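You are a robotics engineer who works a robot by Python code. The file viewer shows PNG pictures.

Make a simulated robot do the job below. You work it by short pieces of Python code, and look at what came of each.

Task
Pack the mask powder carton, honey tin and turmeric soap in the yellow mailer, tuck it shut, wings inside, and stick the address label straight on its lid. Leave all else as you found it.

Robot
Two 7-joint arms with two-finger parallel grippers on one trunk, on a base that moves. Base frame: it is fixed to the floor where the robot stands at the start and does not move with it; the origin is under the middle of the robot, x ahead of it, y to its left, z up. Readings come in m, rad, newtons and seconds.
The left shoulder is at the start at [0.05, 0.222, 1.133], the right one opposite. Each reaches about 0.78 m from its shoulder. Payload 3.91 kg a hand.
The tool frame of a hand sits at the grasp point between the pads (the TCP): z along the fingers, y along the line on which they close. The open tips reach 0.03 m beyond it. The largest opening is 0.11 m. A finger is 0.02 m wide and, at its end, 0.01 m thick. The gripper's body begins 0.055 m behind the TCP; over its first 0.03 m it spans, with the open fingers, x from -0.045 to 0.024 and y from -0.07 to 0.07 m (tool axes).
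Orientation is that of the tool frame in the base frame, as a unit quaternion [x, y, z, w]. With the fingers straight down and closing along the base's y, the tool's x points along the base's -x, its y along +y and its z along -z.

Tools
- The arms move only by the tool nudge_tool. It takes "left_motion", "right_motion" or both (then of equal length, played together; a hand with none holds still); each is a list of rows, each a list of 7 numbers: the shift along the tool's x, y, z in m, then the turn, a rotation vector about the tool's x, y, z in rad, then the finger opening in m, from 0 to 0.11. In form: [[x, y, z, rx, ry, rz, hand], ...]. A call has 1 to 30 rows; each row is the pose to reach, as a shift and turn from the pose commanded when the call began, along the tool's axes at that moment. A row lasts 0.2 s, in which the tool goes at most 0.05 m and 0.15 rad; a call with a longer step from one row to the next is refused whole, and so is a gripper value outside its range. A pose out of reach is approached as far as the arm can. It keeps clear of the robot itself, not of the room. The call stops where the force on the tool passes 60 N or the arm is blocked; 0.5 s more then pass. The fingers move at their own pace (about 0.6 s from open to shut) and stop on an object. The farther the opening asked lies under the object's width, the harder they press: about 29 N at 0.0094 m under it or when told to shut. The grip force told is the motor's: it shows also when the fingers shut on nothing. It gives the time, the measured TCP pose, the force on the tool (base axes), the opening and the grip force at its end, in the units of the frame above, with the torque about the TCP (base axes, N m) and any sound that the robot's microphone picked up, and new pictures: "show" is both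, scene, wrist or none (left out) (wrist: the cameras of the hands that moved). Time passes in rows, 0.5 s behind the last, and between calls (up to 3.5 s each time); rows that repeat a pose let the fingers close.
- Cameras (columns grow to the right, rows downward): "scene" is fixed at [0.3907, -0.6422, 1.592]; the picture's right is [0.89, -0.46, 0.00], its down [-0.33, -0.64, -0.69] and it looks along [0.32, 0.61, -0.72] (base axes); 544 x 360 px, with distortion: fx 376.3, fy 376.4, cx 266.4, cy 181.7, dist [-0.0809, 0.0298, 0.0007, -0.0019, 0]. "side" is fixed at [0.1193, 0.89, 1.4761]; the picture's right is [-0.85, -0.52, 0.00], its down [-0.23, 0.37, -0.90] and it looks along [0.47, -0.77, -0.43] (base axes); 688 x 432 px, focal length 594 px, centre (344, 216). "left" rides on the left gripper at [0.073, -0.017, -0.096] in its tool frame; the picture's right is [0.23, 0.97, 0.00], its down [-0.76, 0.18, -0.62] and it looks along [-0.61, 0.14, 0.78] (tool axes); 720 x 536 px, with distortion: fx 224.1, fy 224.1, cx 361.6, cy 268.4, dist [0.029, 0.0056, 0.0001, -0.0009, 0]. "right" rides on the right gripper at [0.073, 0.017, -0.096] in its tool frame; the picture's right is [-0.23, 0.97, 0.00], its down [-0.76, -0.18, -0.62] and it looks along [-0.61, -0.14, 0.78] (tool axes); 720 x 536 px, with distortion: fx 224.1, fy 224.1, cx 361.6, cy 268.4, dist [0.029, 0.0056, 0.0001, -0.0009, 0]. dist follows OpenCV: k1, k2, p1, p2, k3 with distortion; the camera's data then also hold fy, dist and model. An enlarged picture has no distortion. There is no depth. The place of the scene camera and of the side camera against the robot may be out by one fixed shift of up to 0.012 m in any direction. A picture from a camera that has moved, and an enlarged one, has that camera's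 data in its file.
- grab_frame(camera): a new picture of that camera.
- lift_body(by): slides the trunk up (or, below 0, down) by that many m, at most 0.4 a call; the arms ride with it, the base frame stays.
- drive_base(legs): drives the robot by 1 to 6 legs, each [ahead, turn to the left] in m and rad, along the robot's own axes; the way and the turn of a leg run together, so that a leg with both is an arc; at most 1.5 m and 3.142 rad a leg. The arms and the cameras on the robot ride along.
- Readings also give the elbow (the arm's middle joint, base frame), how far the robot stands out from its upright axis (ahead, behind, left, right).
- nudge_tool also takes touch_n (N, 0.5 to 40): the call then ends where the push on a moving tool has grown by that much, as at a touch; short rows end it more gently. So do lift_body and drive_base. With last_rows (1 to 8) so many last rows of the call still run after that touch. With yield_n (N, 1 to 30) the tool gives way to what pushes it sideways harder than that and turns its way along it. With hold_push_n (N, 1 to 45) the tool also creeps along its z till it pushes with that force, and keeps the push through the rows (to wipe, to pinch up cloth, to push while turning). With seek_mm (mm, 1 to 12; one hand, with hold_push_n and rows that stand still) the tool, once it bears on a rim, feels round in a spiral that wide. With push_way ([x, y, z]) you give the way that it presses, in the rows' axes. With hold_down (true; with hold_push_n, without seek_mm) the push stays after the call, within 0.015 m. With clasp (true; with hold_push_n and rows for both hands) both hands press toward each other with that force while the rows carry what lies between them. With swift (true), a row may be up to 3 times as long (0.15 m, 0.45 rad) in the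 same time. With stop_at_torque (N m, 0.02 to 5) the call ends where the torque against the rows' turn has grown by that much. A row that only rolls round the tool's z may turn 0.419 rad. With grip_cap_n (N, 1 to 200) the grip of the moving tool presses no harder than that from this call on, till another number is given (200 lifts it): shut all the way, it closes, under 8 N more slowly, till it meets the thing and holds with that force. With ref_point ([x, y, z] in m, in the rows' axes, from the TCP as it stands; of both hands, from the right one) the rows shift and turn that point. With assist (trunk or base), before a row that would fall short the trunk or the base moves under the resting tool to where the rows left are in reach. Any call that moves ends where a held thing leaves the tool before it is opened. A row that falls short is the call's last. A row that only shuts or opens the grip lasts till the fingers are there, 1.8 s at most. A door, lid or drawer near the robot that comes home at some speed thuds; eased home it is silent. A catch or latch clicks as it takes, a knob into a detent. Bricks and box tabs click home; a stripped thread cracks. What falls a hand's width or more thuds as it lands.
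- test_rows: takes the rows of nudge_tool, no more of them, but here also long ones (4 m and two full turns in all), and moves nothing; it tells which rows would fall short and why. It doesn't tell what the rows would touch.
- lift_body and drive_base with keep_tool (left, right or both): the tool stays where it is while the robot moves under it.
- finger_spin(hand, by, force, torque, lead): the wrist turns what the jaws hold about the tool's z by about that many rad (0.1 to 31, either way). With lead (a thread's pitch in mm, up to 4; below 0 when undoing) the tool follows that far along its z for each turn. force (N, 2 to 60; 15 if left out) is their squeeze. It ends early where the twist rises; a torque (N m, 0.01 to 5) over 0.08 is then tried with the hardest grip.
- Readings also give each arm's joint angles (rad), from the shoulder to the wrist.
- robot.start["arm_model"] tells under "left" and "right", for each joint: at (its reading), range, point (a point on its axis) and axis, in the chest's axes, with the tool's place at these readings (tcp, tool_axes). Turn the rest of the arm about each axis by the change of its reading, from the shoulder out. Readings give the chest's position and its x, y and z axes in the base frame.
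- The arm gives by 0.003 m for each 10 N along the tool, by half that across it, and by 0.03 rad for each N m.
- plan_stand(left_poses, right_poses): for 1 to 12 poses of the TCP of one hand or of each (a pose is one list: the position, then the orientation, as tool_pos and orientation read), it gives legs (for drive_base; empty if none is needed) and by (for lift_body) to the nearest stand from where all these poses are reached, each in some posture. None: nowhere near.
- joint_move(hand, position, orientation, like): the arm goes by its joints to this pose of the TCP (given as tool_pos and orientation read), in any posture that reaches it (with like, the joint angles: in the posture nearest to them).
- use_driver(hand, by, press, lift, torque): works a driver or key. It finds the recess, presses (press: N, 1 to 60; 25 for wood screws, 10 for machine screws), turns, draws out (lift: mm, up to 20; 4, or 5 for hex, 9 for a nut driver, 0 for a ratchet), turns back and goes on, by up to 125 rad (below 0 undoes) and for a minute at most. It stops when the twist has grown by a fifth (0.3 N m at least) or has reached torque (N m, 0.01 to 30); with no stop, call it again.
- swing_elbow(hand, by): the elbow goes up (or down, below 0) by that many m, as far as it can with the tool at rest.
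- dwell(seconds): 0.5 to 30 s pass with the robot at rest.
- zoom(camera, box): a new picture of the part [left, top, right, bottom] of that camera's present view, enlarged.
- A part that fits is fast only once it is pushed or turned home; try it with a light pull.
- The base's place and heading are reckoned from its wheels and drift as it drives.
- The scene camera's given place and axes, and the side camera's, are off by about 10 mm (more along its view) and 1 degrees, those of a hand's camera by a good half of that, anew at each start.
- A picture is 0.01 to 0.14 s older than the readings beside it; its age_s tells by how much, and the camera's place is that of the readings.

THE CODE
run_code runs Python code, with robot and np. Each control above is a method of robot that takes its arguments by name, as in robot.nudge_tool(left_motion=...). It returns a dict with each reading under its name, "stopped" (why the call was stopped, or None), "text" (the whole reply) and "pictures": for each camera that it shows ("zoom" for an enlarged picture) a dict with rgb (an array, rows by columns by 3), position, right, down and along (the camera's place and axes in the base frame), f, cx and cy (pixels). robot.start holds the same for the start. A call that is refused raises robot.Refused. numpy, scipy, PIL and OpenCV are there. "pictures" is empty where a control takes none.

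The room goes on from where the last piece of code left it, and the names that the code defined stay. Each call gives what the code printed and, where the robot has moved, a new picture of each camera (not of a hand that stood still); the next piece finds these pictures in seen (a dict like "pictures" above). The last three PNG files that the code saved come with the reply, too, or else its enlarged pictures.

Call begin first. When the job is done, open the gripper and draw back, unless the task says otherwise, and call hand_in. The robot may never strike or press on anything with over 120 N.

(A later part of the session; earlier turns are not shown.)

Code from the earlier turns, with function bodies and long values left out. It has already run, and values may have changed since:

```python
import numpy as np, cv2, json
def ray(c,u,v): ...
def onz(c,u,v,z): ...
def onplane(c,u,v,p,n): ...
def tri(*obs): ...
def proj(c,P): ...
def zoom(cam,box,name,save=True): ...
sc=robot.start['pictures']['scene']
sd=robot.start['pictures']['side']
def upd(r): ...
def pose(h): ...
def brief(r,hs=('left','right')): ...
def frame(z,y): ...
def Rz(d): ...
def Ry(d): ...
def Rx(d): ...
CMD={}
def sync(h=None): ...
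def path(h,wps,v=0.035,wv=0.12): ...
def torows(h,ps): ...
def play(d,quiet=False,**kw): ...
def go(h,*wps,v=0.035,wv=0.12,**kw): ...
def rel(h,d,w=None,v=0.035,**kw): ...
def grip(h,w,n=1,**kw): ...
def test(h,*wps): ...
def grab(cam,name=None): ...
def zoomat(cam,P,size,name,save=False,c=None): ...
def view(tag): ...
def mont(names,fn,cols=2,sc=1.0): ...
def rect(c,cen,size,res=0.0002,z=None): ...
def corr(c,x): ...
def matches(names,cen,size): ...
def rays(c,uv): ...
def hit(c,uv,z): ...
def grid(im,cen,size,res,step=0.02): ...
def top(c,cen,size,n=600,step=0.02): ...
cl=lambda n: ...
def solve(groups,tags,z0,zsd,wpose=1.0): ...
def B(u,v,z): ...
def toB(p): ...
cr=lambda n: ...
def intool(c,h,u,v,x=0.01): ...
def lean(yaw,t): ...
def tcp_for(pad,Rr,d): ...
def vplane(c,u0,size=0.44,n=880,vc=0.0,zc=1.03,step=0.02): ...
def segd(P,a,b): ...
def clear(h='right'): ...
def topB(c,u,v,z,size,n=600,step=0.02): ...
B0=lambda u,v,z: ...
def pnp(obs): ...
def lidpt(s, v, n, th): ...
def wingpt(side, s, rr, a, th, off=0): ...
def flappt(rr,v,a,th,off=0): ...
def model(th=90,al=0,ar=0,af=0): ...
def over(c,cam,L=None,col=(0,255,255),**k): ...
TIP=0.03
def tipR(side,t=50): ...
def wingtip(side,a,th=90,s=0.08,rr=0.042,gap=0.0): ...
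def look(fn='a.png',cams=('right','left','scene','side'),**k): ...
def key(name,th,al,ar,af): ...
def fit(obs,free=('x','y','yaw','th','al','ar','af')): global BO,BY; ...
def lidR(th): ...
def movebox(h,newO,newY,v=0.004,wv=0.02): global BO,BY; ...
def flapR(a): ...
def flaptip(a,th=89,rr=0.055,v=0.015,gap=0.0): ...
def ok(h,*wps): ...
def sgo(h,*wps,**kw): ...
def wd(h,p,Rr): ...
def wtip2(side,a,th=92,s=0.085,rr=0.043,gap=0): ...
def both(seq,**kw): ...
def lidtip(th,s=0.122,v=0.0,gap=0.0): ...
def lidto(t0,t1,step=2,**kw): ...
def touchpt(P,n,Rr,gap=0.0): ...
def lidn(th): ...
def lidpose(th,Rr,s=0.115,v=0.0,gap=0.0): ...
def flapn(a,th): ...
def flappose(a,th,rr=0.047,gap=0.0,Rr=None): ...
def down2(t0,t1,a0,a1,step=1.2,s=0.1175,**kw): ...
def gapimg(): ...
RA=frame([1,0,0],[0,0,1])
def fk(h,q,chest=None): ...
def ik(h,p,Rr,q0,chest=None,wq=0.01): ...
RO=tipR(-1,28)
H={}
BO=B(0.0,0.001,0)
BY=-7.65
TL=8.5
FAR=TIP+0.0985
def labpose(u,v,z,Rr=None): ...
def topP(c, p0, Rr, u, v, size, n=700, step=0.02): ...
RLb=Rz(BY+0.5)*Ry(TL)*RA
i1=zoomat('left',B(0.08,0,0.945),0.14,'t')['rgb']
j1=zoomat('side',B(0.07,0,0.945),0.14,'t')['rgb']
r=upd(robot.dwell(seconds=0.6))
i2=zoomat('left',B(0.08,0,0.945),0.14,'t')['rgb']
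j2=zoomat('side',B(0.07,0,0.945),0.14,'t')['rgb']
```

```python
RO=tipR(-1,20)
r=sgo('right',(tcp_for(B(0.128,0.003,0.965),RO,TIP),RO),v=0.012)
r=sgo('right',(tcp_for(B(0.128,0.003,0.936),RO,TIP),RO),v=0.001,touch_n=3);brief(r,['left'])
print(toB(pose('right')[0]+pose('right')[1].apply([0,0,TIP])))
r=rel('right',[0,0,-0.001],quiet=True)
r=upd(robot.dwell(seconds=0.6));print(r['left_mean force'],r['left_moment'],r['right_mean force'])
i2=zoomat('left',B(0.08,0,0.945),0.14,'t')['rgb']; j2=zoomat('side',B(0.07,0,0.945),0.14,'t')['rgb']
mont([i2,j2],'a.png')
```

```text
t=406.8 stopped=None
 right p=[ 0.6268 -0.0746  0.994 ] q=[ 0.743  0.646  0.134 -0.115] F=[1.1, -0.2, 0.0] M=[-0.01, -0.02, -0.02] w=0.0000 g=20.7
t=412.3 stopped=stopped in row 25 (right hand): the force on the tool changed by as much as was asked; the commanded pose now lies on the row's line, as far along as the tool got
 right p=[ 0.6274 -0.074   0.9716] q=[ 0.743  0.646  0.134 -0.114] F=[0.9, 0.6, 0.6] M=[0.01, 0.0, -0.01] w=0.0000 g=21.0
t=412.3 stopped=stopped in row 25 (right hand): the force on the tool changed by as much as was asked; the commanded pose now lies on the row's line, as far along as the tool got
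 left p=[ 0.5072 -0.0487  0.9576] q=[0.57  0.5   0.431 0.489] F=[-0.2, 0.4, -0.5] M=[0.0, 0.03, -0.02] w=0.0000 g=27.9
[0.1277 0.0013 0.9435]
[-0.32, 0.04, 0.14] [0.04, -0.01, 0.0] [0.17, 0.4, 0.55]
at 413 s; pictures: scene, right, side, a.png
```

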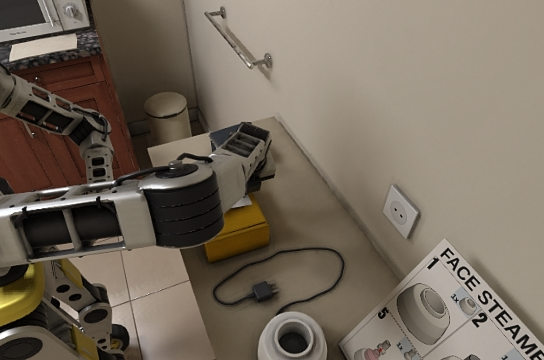

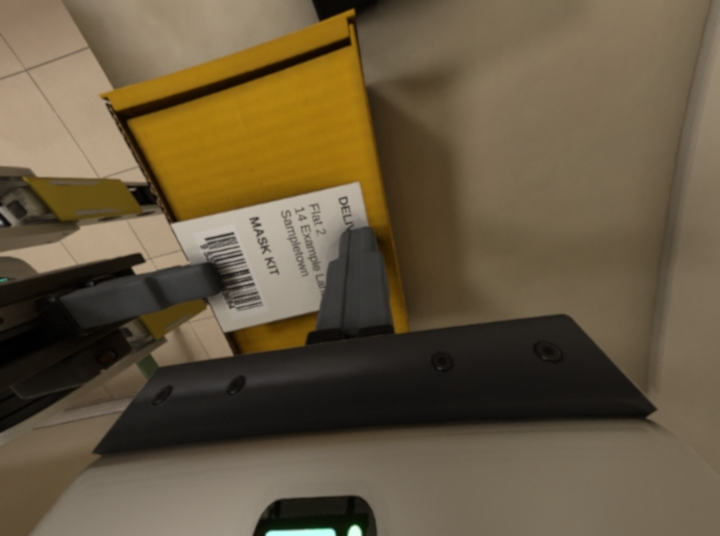

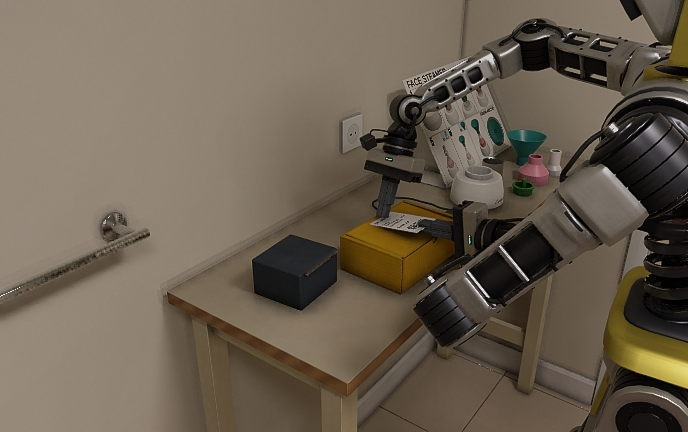

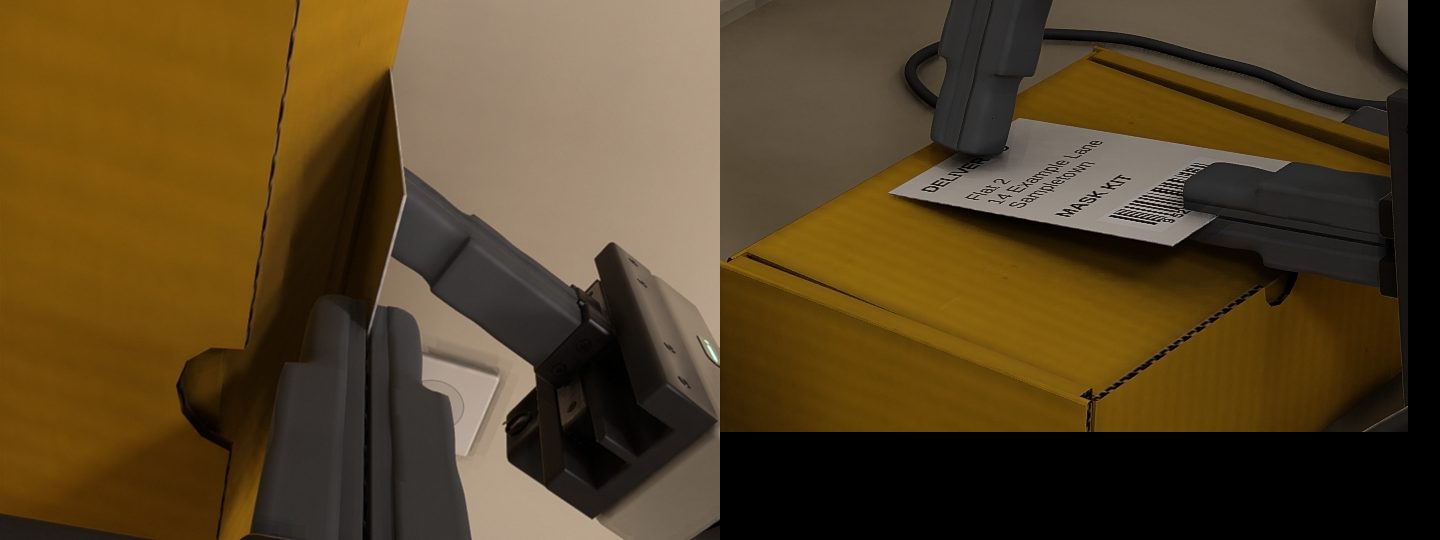

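```python
r=upd(robot.nudge_tool(right_motion=[[0,0,0,0,0,0,0.0]]*6,hold_push_n=3,hold_down=True));sync('right');brief(r)
r=go('left',(CMD['left'][0]+[0,0,0.003],None,0.007),(None,None,0.007),(None,None,0.007))
i1=zoomat('side',B(0.07,0,0.945),0.14,'t')['rgb']
r=go('left',(CMD['left'][0]-CMD['left'][1].apply([0,0,0.009]),None),v=0.0015);brief(r,['right'])
i2=zoomat('side',B(0.07,0,0.945),0.14,'t')['rgb']
mont([i1,i2],'a.png')
```

```text
t=414.5 stopped=None
 left p=[ 0.5071 -0.0487  0.9576] q=[0.57  0.5   0.431 0.489] F=[0.4, -0.2, -0.7] M=[-0.03, 0.04, -0.02] w=0.0000 g=26.8
 right p=[ 0.6274 -0.074   0.9712] q=[ 0.743  0.646  0.134 -0.114] F=[-1.0, 0.2, 3.4] M=[-0.01, 0.02, -0.01] w=0.0000 g=21.5
t=415.2 stopped=None
 left p=[ 0.5076 -0.0488  0.9626] q=[0.57  0.5   0.431 0.489] F=[-0.1, -0.7, -1.7] M=[0.01, 0.04, 0.03] w=0.0081 g=0.3
t=416.8 stopped=None
 left p=[ 0.4988 -0.047   0.9622] q=[0.57  0.5   0.431 0.489] F=[-0.1, 0.6, -0.5] M=[0.0, 0.03, 0.01] w=0.0081 g=0.4
t=416.8 stopped=None
 right p=[ 0.6274 -0.0742  0.9712] q=[ 0.743  0.646  0.134 -0.114] F=[-0.4, -0.1, 2.0] M=[-0.01, 0.0, 0.02] w=0.0000 g=21.4
at 417 s; pictures: scene, left, side, a.png
```

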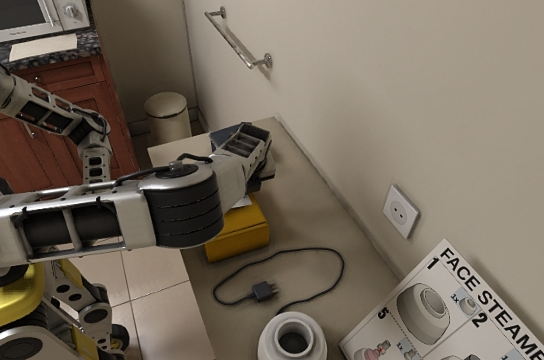

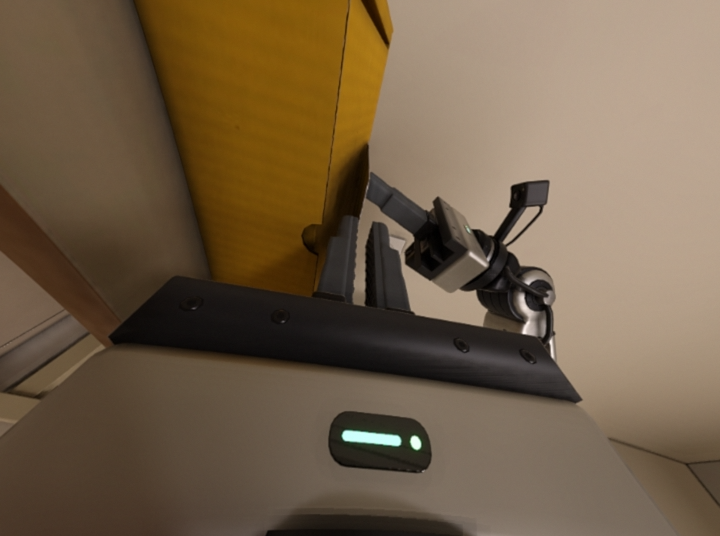

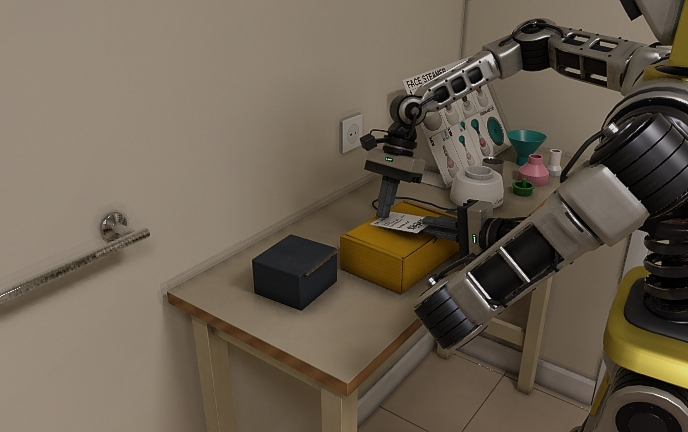

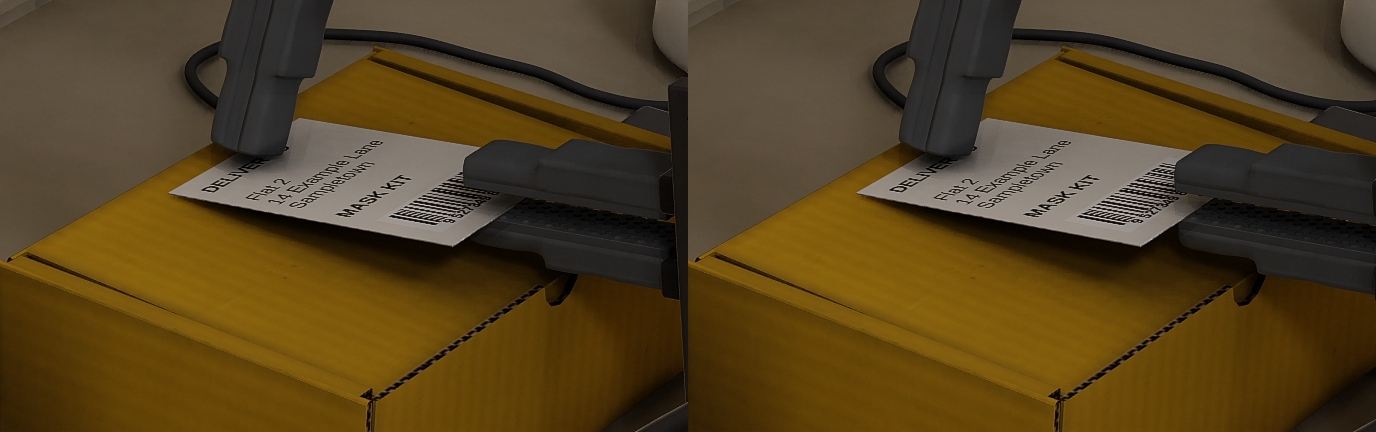

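```python
r=go('left',(CMD['left'][0]-CMD['left'][1].apply([0,0,0.014]),None),v=0.0015);brief(r,['right'])
r=go('left',(CMD['left'][0]-CMD['left'][1].apply([0,0,0.015])+[0,0,0.008],None),v=0.004)
robot.dwell(seconds=1)
i2=zoomat('side',B(0.07,0,0.945),0.14,'t')['rgb'];i1=zoomat('left',B(0.07,0,0.94),0.14,'t')['rgb']
mont([i1,i2],'a.png')
```

```text
t=419.2 stopped=None
 left p=[ 0.4845 -0.0468  0.9626] q=[0.57  0.5   0.431 0.489] F=[0.1, -0.2, 0.4] M=[-0.03, -0.06, -0.02] w=0.0080 g=0.0
t=419.2 stopped=None
 right p=[ 0.6276 -0.0713  0.9682] q=[ 0.743  0.646  0.134 -0.114] F=[-0.3, -1.7, 2.7] M=[-0.02, 0.0, 0.02] w=0.0000 g=20.8
t=420.7 stopped=None
 left p=[ 0.4705 -0.0442  0.9748] q=[0.57  0.5   0.431 0.489] F=[0.0, 1.0, -0.1] M=[0.0, 0.0, -0.01] w=0.0080 g=0.0
at 422 s; pictures: scene, left, side, a.png
```

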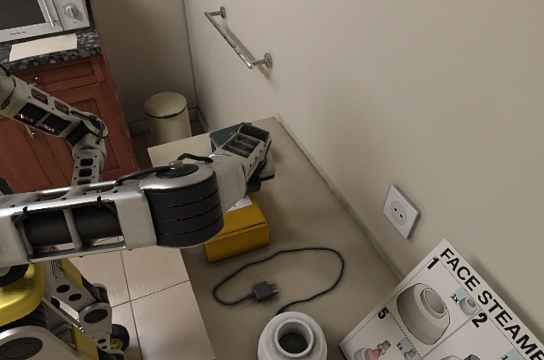

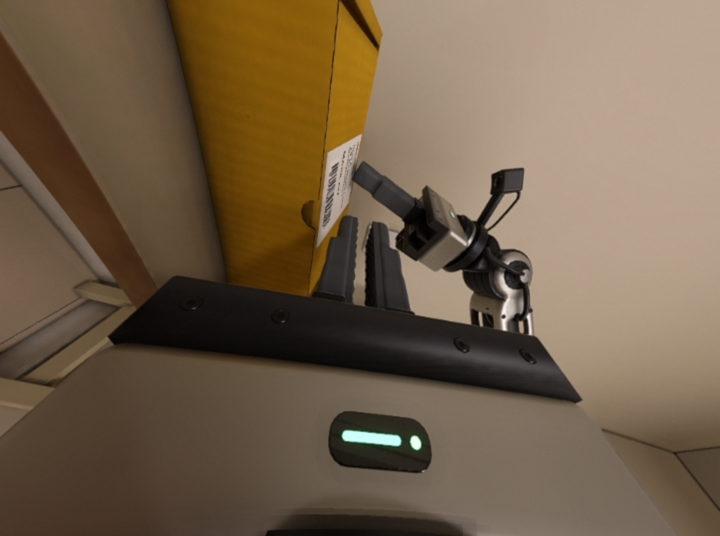

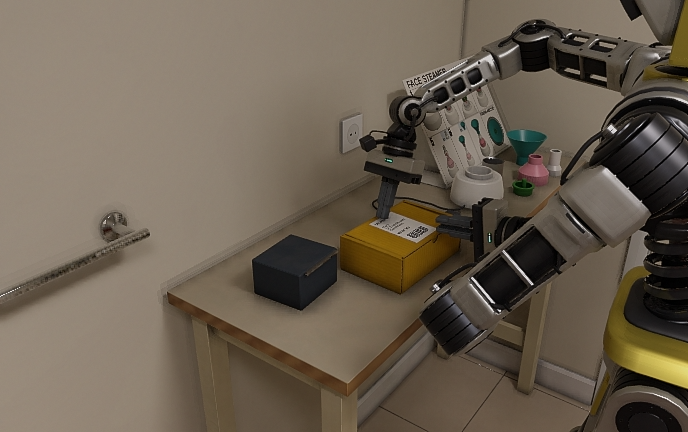

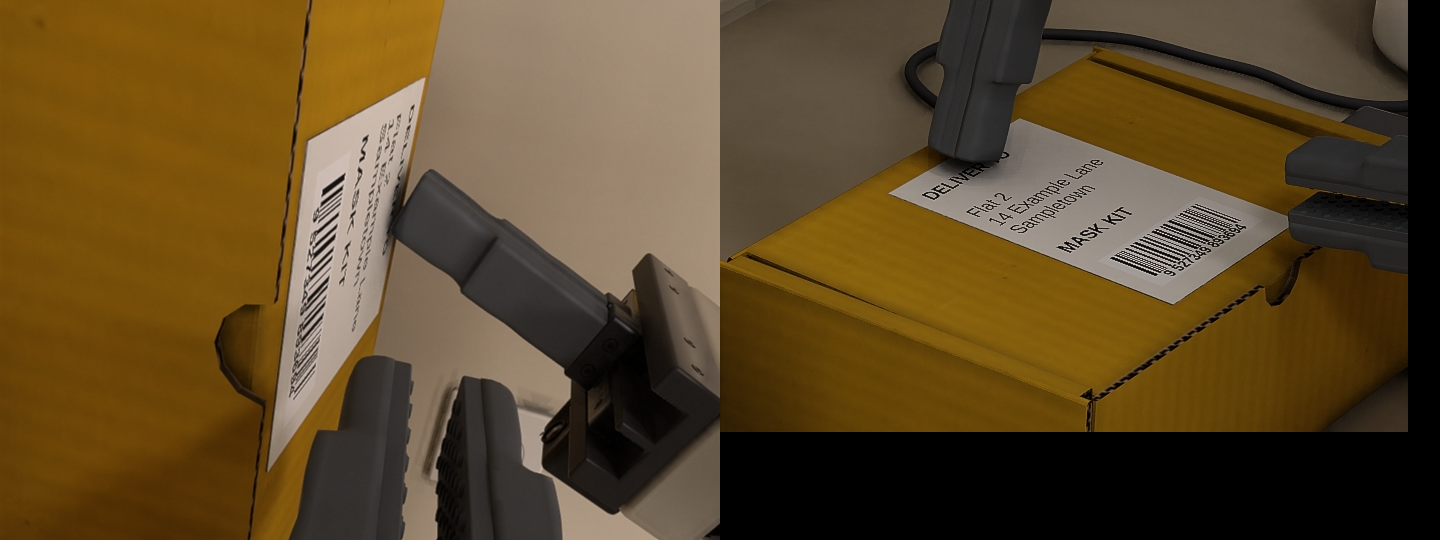

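```python
r=upd(robot.dwell(seconds=0.5));sync('right')
r=go('right',(CMD['right'][0]+[0,0,0.02],RO),v=0.005)
r=sgo('left',(CMD['left'][0]+[-0.01,0.04,0.03],None),([0.50,0.16,1.04],RA),v=0.02)
r=sgo('right',(tcp_for(B(0.10,-0.07,1.02),tipR(-1,28),TIP),tipR(-1,28)),v=0.015)
robot.dwell(seconds=0.6)
zoomat('right',B(0.07,0,0.94),0.24,'Rl')
mont([topP(cr('Rl'),B(0.075,0,0.937),Rz(BY)*Ry(-2.6)*RA,0.075,0,0.24,900)],'a.png',1)
```

```text
t=423.4 stopped=None
 right p=[ 0.6277 -0.0709  0.9867] q=[ 0.741  0.65   0.128 -0.114] F=[-0.6, -0.3, -0.6] M=[-0.05, 0.01, 0.02] w=0.0000 g=22.0
t=426.7 stopped=None
 left p=[0.5008 0.1615 1.0398] q=[0.503 0.498 0.5   0.498] F=[0.3, 1.4, 0.6] M=[0.0, 0.0, -0.01] w=0.0080 g=0.1
t=428.6 stopped=None
 right p=[ 0.5922 -0.1444  1.0461] q=[ 0.731  0.638  0.181 -0.16 ] F=[-0.7, 0.4, -0.9] M=[0.0, -0.01, 0.01] w=0.0000 g=21.7
at 429 s; pictures: scene, right, left, side, a.png
```

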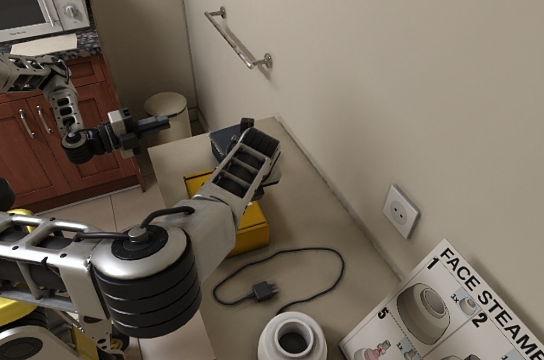

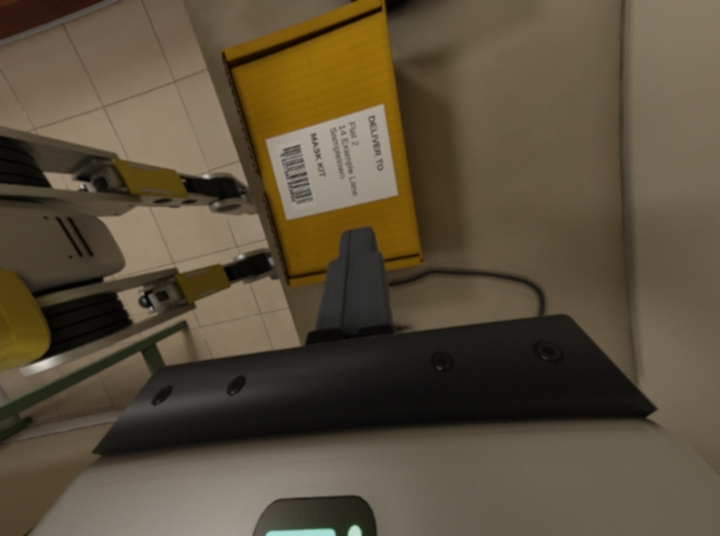

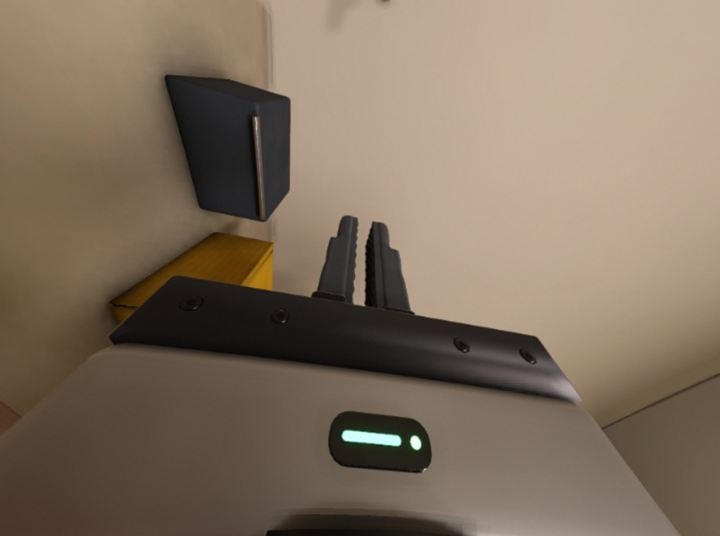

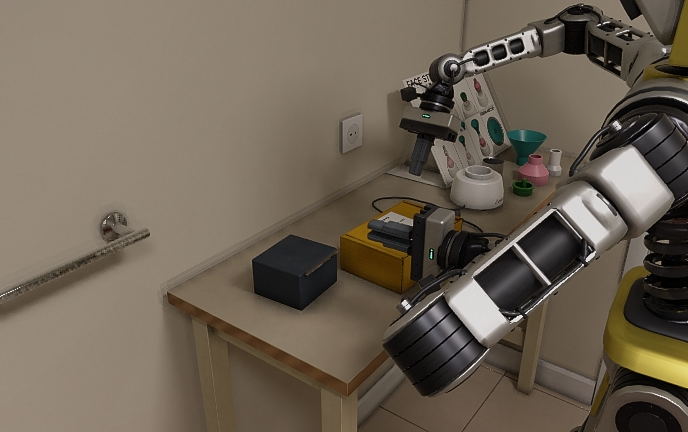

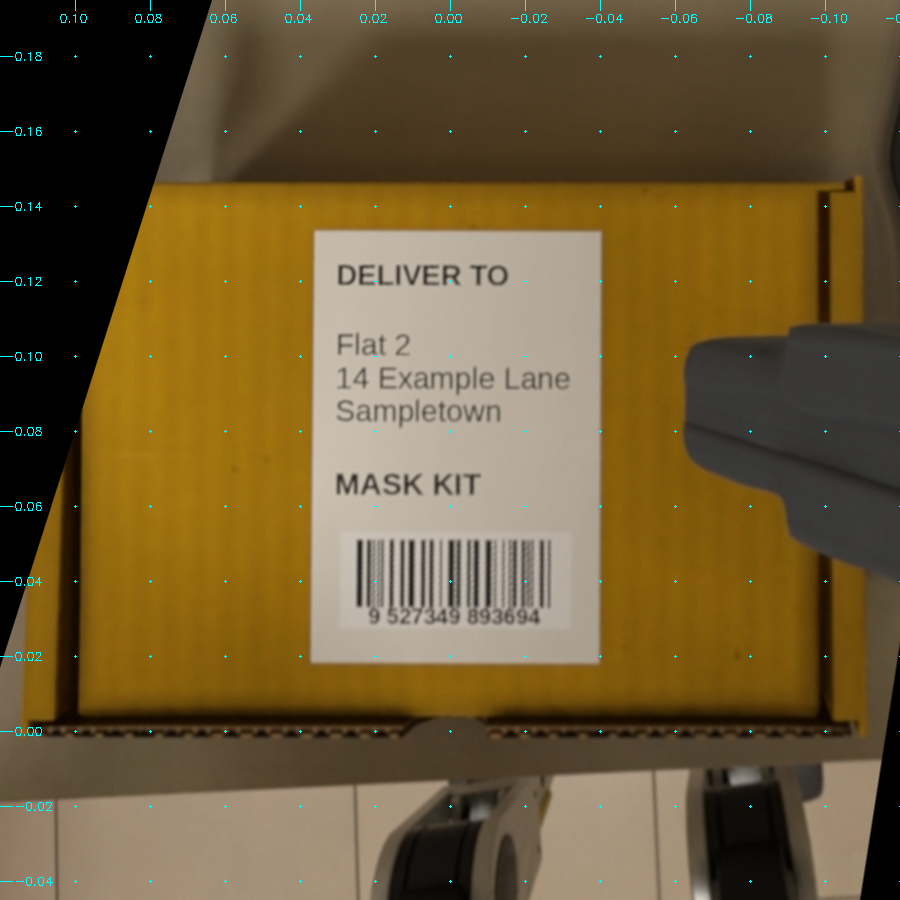

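```python
RV=tipR(-1,0)
def zl(u): return 0.935+(u-0.04)*0.044
def press(u,v,F=7):
    sgo('right',(tcp_for(B(u,v,zl(u)+0.008),RV,TIP),RV),v=0.015,quiet=True)
    play({'right':path('right',[(tcp_for(B(u,v,zl(u)-0.006),RV,TIP),RV)],0.0015)},touch_n=2.5,quiet=True) if False else None
    r=upd(robot.nudge_tool(right_motion=torows('right',path('right',[(tcp_for(B(u,v,zl(u)-0.006),RV,TIP),RV)],0.0015)),touch_n=2.5));sync('right')
    z0=pose('right')[0][2]-TIP
    r=upd(robot.nudge_tool(right_motion=[[0,0,0,0,0,0,0.0]]*8,hold_push_n=F));sync('right')
    print((u,v),'touch z %.4f'%z0,'pressed z %.4f'%(pose('right')[0][2]-TIP),r['right_ft_force'],r.get('right_mean force'),r['stopped'],[l for l in r['text'].split('\n') if 'sound' in l.lower()])
    go('right',(tcp_for(B(u,v,zl(u)+0.008),RV,TIP),RV),v=0.006,quiet=True)
sgo('right',(tcp_for(B(0.076,0,0.97),RV,TIP),RV),v=0.02)
for u,v in [(0.076,-0.002),(0.12,-0.002),(0.032,-0.002)]: press(u,v)
zoomat('side',B(0.07,0,0.93),0.18,'a',save=True)
```

```text
t=430.6 stopped=None
 right p=[ 0.5785 -0.0566  1.0002] q=[ 0.752  0.659 -0.001 -0.001] F=[0.0, 0.4, 0.1] M=[0.02, 0.0, 0.02] w=0.0000 g=20.8
(0.076, -0.002) touch z 0.9376 pressed z 0.9360 [-1.2, -1.0, 7.0] [-0.93, -1.01, 6.08] None []
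(0.12, -0.002) touch z 0.9373 pressed z 0.9372 [-2.0, -1.0, 8.0] [-0.95, -0.96, 5.79] None []
(0.032, -0.002) touch z 0.9354 pressed z 0.9346 [-0.5, -0.3, 7.5] [-0.6, -1.16, 6.27] None []
at 448 s; pictures: scene, right, side, a.png
```

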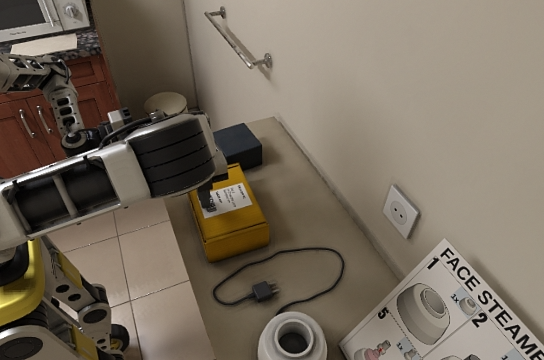

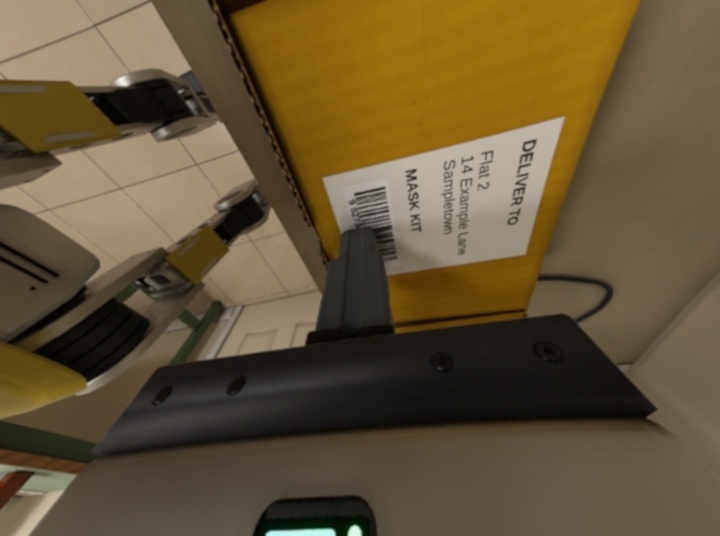

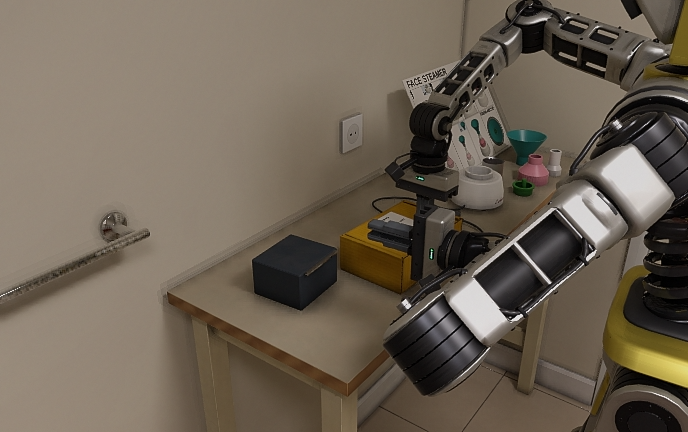

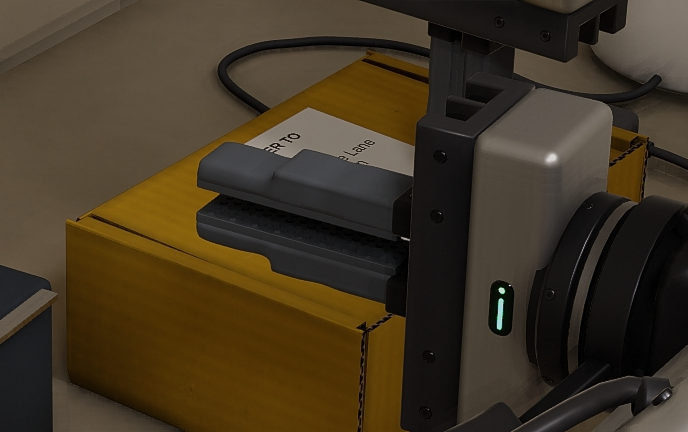

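```python
sgo('left',([0.50,0.24,1.07],RA),v=0.02,quiet=True)
for u,v in [(0.030,0.024),(0.053,0.011),(0.076,0.024),(0.099,0.011),(0.122,0.024),(0.122,-0.028),(0.099,-0.015),(0.076,-0.028),(0.053,-0.015),(0.030,-0.028)]: press(u,v,8)
def labview(n):
    sgo('right',(tcp_for(B(0.10,-0.07,1.02),tipR(-1,28),TIP),tipR(-1,28)),v=0.015,quiet=True)
    robot.dwell(seconds=0.6); zoomat('right',B(0.07,0,0.94),0.24,n)
    return topP(cr(n),B(0.075,0,0.937),Rz(BY)*Ry(-2.6)*RA,0.075,0,0.24,720)
go('right',(CMD['right'][0]+[0,0,0.02],None),quiet=True)
a=labview('Rm')
sgo('right',(tcp_for(B(0.076,0,0.97),RV,TIP),RV),(tcp_for(B(0.076,0,zl(0.076)+0.006),RV,TIP),RV),v=0.015,quiet=True)
r=upd(robot.nudge_tool(right_motion=torows('right',path('right',[(tcp_for(B(0.076,0,0.930),RV,TIP),RV)],0.0015)),touch_n=2.5));sync('right')
r=upd(robot.nudge_tool(right_motion=[[0,0,0,0,0,0,0.0]]*5+[[0.001*k,0,0,0,0,0,0.0] for k in range(1,6)]+[[0.005,0,0,0,0,0,0.0]]*2,hold_push_n=2));sync('right');brief(r,['right'])
go('right',(CMD['right'][0]+[0,0,0.025],RV),v=0.006,quiet=True)
b=labview('Rn')
mont([a,b],'a.png')
```

```text
(0.03, 0.024) touch z 0.9354 pressed z 0.9348 [-0.5, -1.4, 9.0] [-0.9, -1.18, 6.81] None []
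(0.053, 0.011) touch z 0.9358 pressed z 0.9342 [-1.4, -1.0, 9.1] [-1.14, -1.47, 7.06] None []
(0.076, 0.024) touch z 0.9380 pressed z 0.9375 [-1.1, -1.7, 8.7] [-1.23, -1.23, 6.79] None []
(0.099, 0.011) touch z 0.9373 pressed z 0.9377 [-1.7, -0.7, 8.1] [-1.51, -1.03, 7.13] None []
(0.122, 0.024) touch z 0.9387 pressed z 0.9380 [-2.2, -1.5, 7.4] [-1.33, -1.04, 6.74] None []
(0.122, -0.028) touch z 0.9391 pressed z 0.9373 [-1.6, -1.3, 8.1] [-1.65, -1.0, 6.96] None []
(0.099, -0.015) touch z 0.9374 pressed z 0.9372 [-1.5, -1.6, 7.4] [-1.02, -0.87, 7.03] None []
(0.076, -0.028) touch z 0.9362 pressed z 0.9360 [-1.7, -0.8, 7.7] [-1.1, -1.46, 7.1] None []
(0.053, -0.015) touch z 0.9364 pressed z 0.9349 [-0.6, -0.8, 8.7] [-0.89, -0.66, 7.02] None []
(0.03, -0.028) touch z 0.9356 pressed z 0.9349 [-1.7, -1.5, 8.2] [-1.13, -1.45, 6.85] None []
t=509.2 stopped=None
 right p=[ 0.579  -0.0568  0.9663] q=[ 0.754  0.657 -0.001  0.001] F=[0.2, -0.8, 2.2] M=[-0.03, -0.01, -0.01] w=0.0000 g=21.1
at 513 s; pictures: scene, right, left, side, a.png
```

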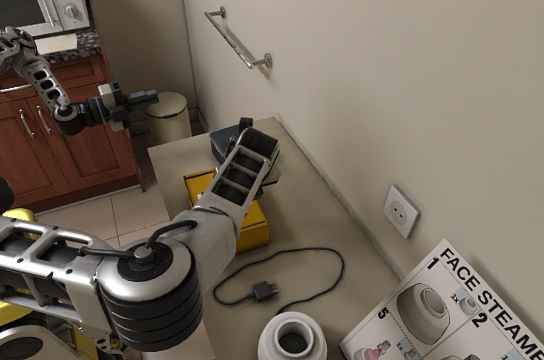

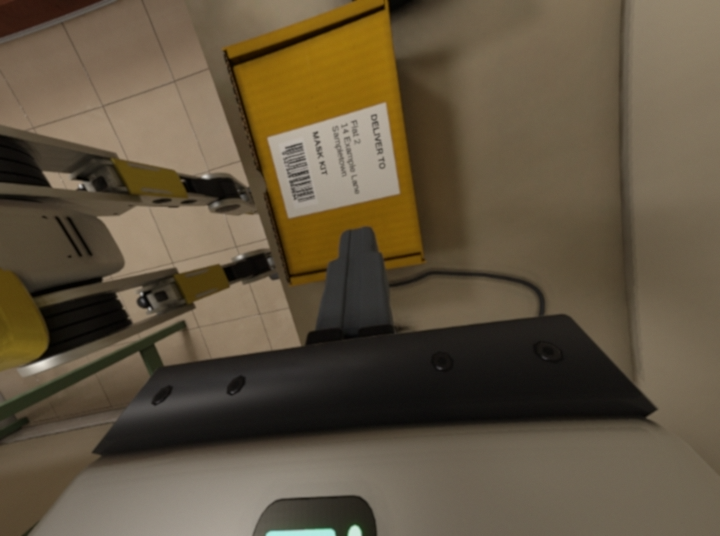

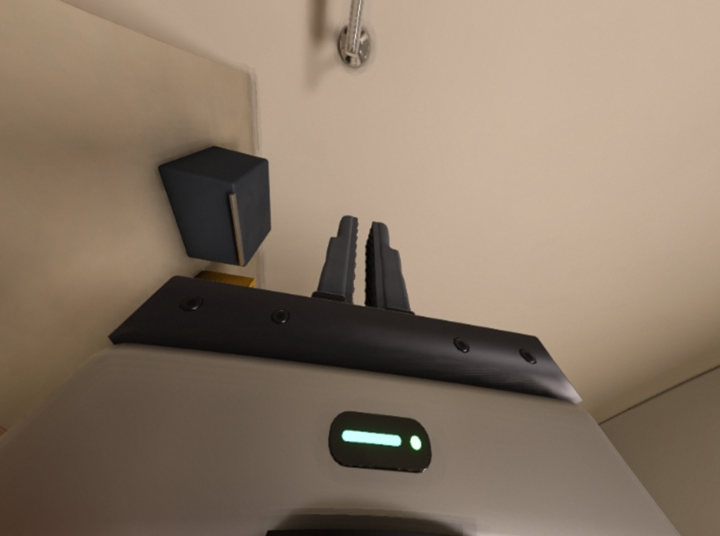

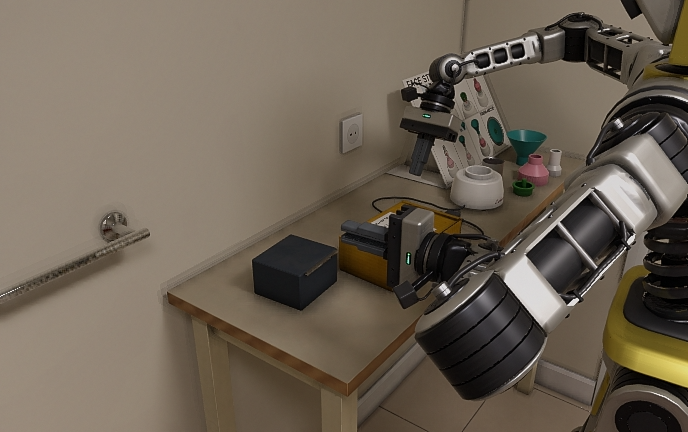

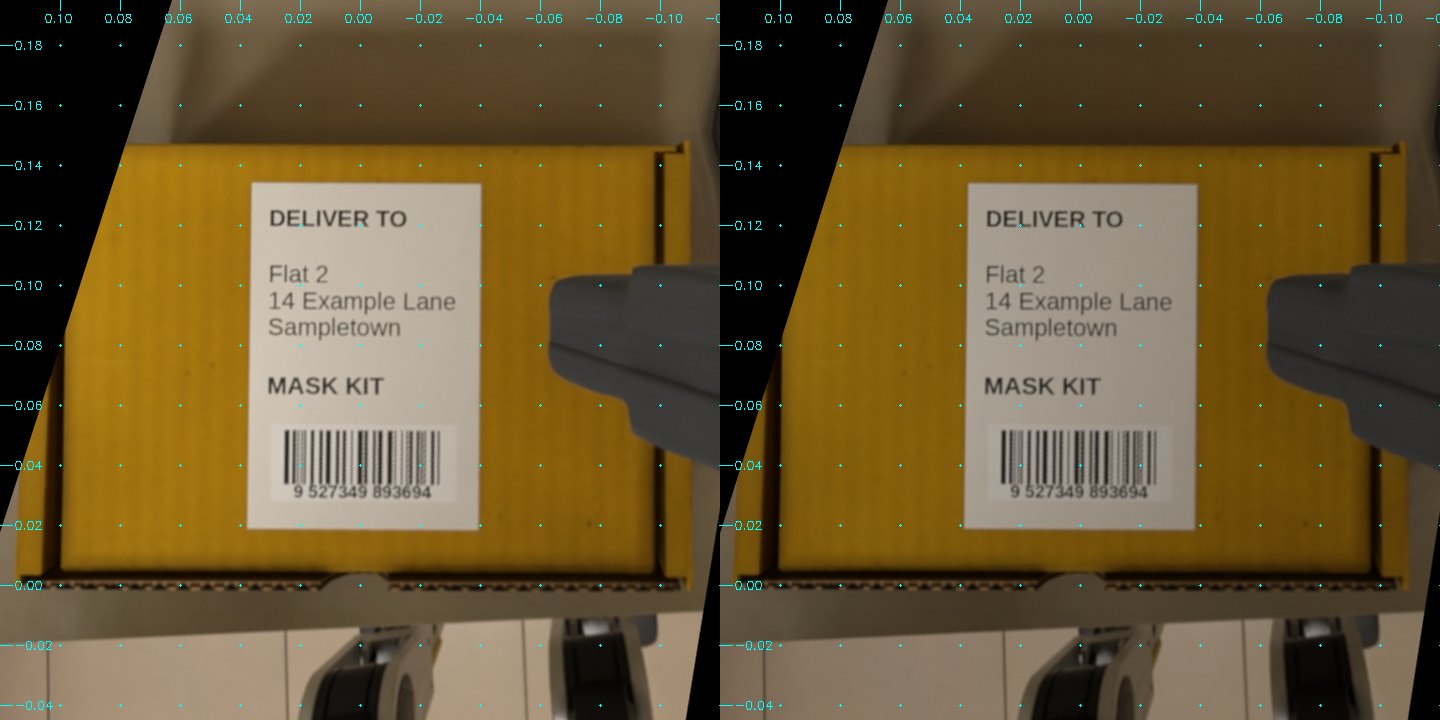

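```python
sgo('right',(CMD['right'][0]+[-0.02,-0.04,0.05],None,0.11),([0.47,-0.25,1.15],lean(-60,-5)),v=0.025,grip_cap_n=200)
sgo('left',([0.50,0.27,1.12],RA,0.11),v=0.02)
r=upd(robot.drive_base(legs=[[-0.18,0]]));sync();brief(r)
r=upd(robot.dwell(seconds=15))
a=grab('scene');b=grab('side')
mont([sc['rgb'],a['rgb'],sd['rgb'],b['rgb']],'a.png')
z1=zoomat('side',B(0.07,0,0.91),0.2,'t')['rgb'];z2=zoomat('scene',B(0.07,0,0.91),0.26,'t')['rgb']
mont([z1,z2],'b.png')
```

```text
t=515.6 stopped=None
 right p=[ 0.4709 -0.2471  1.152 ] q=[ 0.498  0.866  0.02  -0.038] F=[0.2, 0.0, 0.8] M=[-0.01, 0.02, 0.0] w=0.1100 g=0.1
NOT OK left left hand would fall short: row 1, 2 (row 1: joint 4 at its end (1 is at the shoulder); short by 0.011 m and 0.0 rad; the last pose is in reach with the trunk moved by -0.3 m; with assist the robot looks for a place from which the rows are in reach)
Traceback (most recent call last):
  File "code89", line 3, in <module>
    sgo('left',([0.50,0.27,1.12],RA,0.11),v=0.02)
    ~~~^^^^^^^^^^^^^^^^^^^^^^^^^^^^^^^^^^^^^^^^^^
  File "code53", line 9, in sgo
    if not ok(h,*wps): raise RuntimeError('reach')
                       ^^^^^^^^^^^^^^^^^^^^^^^^^^^
RuntimeError: reach
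at 516 s; pictures: scene, right, side
```

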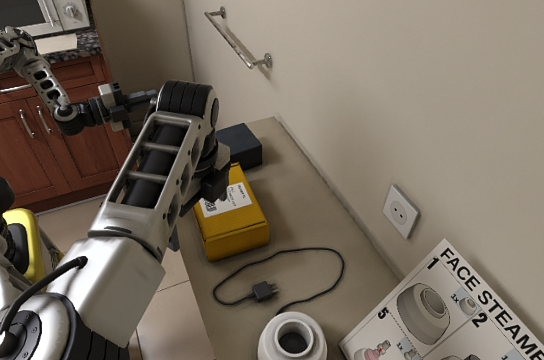

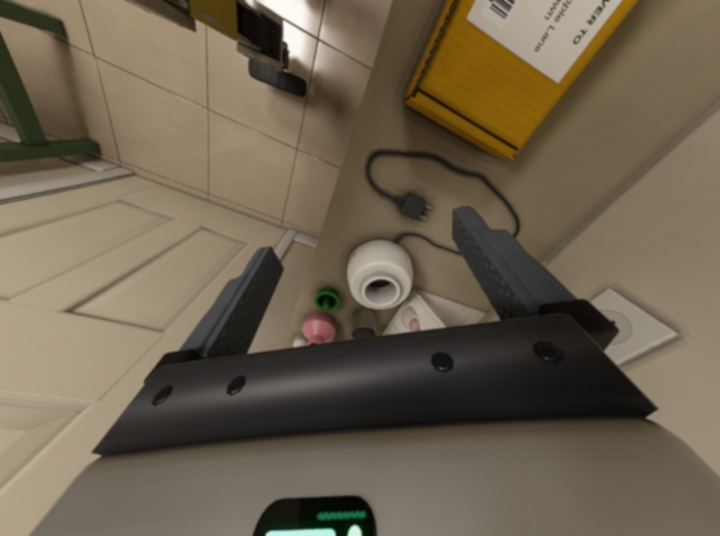

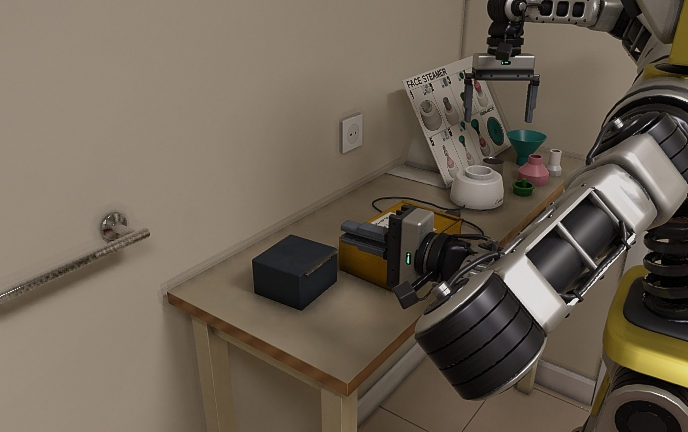

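```python
grip('left',0.11)
r=upd(robot.drive_base(legs=[[-0.12,0]]));sync()
print(r['text'][:1500])
r=robot.dwell(seconds=10)
print(r['text'][:1500])
mont([sc['rgb'],grab('scene')['rgb'],sd['rgb'],grab('side')['rgb']],'a.png')
zoomat('side',B(0.07,0,0.91),0.2,'b',save=True)
```

```text
t=517.2 stopped=None
 left p=[0.5023 0.2378 1.074 ] q=[0.504 0.499 0.5   0.498] F=[-0.9, -0.8, 0.0] M=[-0.04, -0.01, -0.04] w=0.1097 g=0.1
clock: 518.8
left_tool_pos: [0.3806, 0.2356, 1.0738]
left_orientation: [0.503, 0.498, 0.499, 0.499]
left_ft_force: [0.2, 0.2, -0.1]
left_moment: [-0.02, 0.02, 0.03]
left_gripper_width: 0.1097
left_grasp_force: 0.1
left_joint angles: [0.81, 1.267, -1.646, 2.48, -0.86, -1.342, 0.278]
left_elbow: [0.1121, 0.5013, 1.1685]
right_tool_pos: [0.3483, -0.2478, 1.1525]
right_orientation: [0.498, 0.866, 0.022, -0.038]
right_ft_force: [-0.1, 1.1, -0.5]
right_moment: [0.02, -0.01, -0.02]
right_gripper_width: 0.11
right_grasp_force: 0.0
right_joint angles: [2.084, 1.117, -1.822, 2.063, -1.196, 1.62, -1.159]
right_elbow: [0.1727, -0.4798, 1.3124]
trunk travel left (down, up): [-0.485, -0.003]
robot x, y, heading: [-0.0128, -0.0004, 0.001]
stands out: [0.428, 0.293, 0.558, 0.547]
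chest position: [-0.013, 0.0001, 1.2435]
chest axes: [[1.0, 0.0025, 0.0005], [-0.0025, 1.0, 0.0], [-0.0005, 0.0, 1.0]]
clock: 528.8
left_tool_pos: [0.3804, 0.2356, 1.0736]
left_orientation: [0.503, 0.498, 0.499, 0.499]
left_ft_force: [-0.5, -0.2, -0.9]
left_mean force: [0.04, 0.02, 0.02]
left_moment: [0.01, 0.01, -0.04]
left_gripper_width: 0.1097
left_grasp_force: 0.1
left_joint angles: [0.81, 1.267, -1.646, 2.48, -0.86, -1.342, 0.278]
left_elbow: [0.1108, 0.4993, 1.1669]
right_tool_pos: [0.3481, -0.2478, 1.1522]
right_orientation: [0.498, 0.866, 0.022, -0.038]
right_ft_force: [-0.6, -0.9, -0.1]
right_mean force: [-0.05, 0.03, -0.04]
right_moment: [0.0, 0.01, 0.0]
right_gripper_width: 0.11
right_grasp_force: 0.0
right_joint angles: [2.084, 1.117, -1.822, 2.063, -1.196, 1.62, -1.159]
right_elbow: [0.1686, -0.4806, 1.3087]
trunk travel left (down, up): [-0.485, -0.003]
robot x, y, heading: [-0.0111, -0.0009, -0.001]
stands out: [0.429, 0.293, 0.558, 0.547]
chest position: [-0.0131, 0.0001, 1.2435]
chest axes: [[1.0, 0.0025, 0.0], [-0.0025, 1.0, 0.0], [0.0, 0.0, 1.0]]
at 529 s; pictures: scene, right, left, side, a.png, b.png
```

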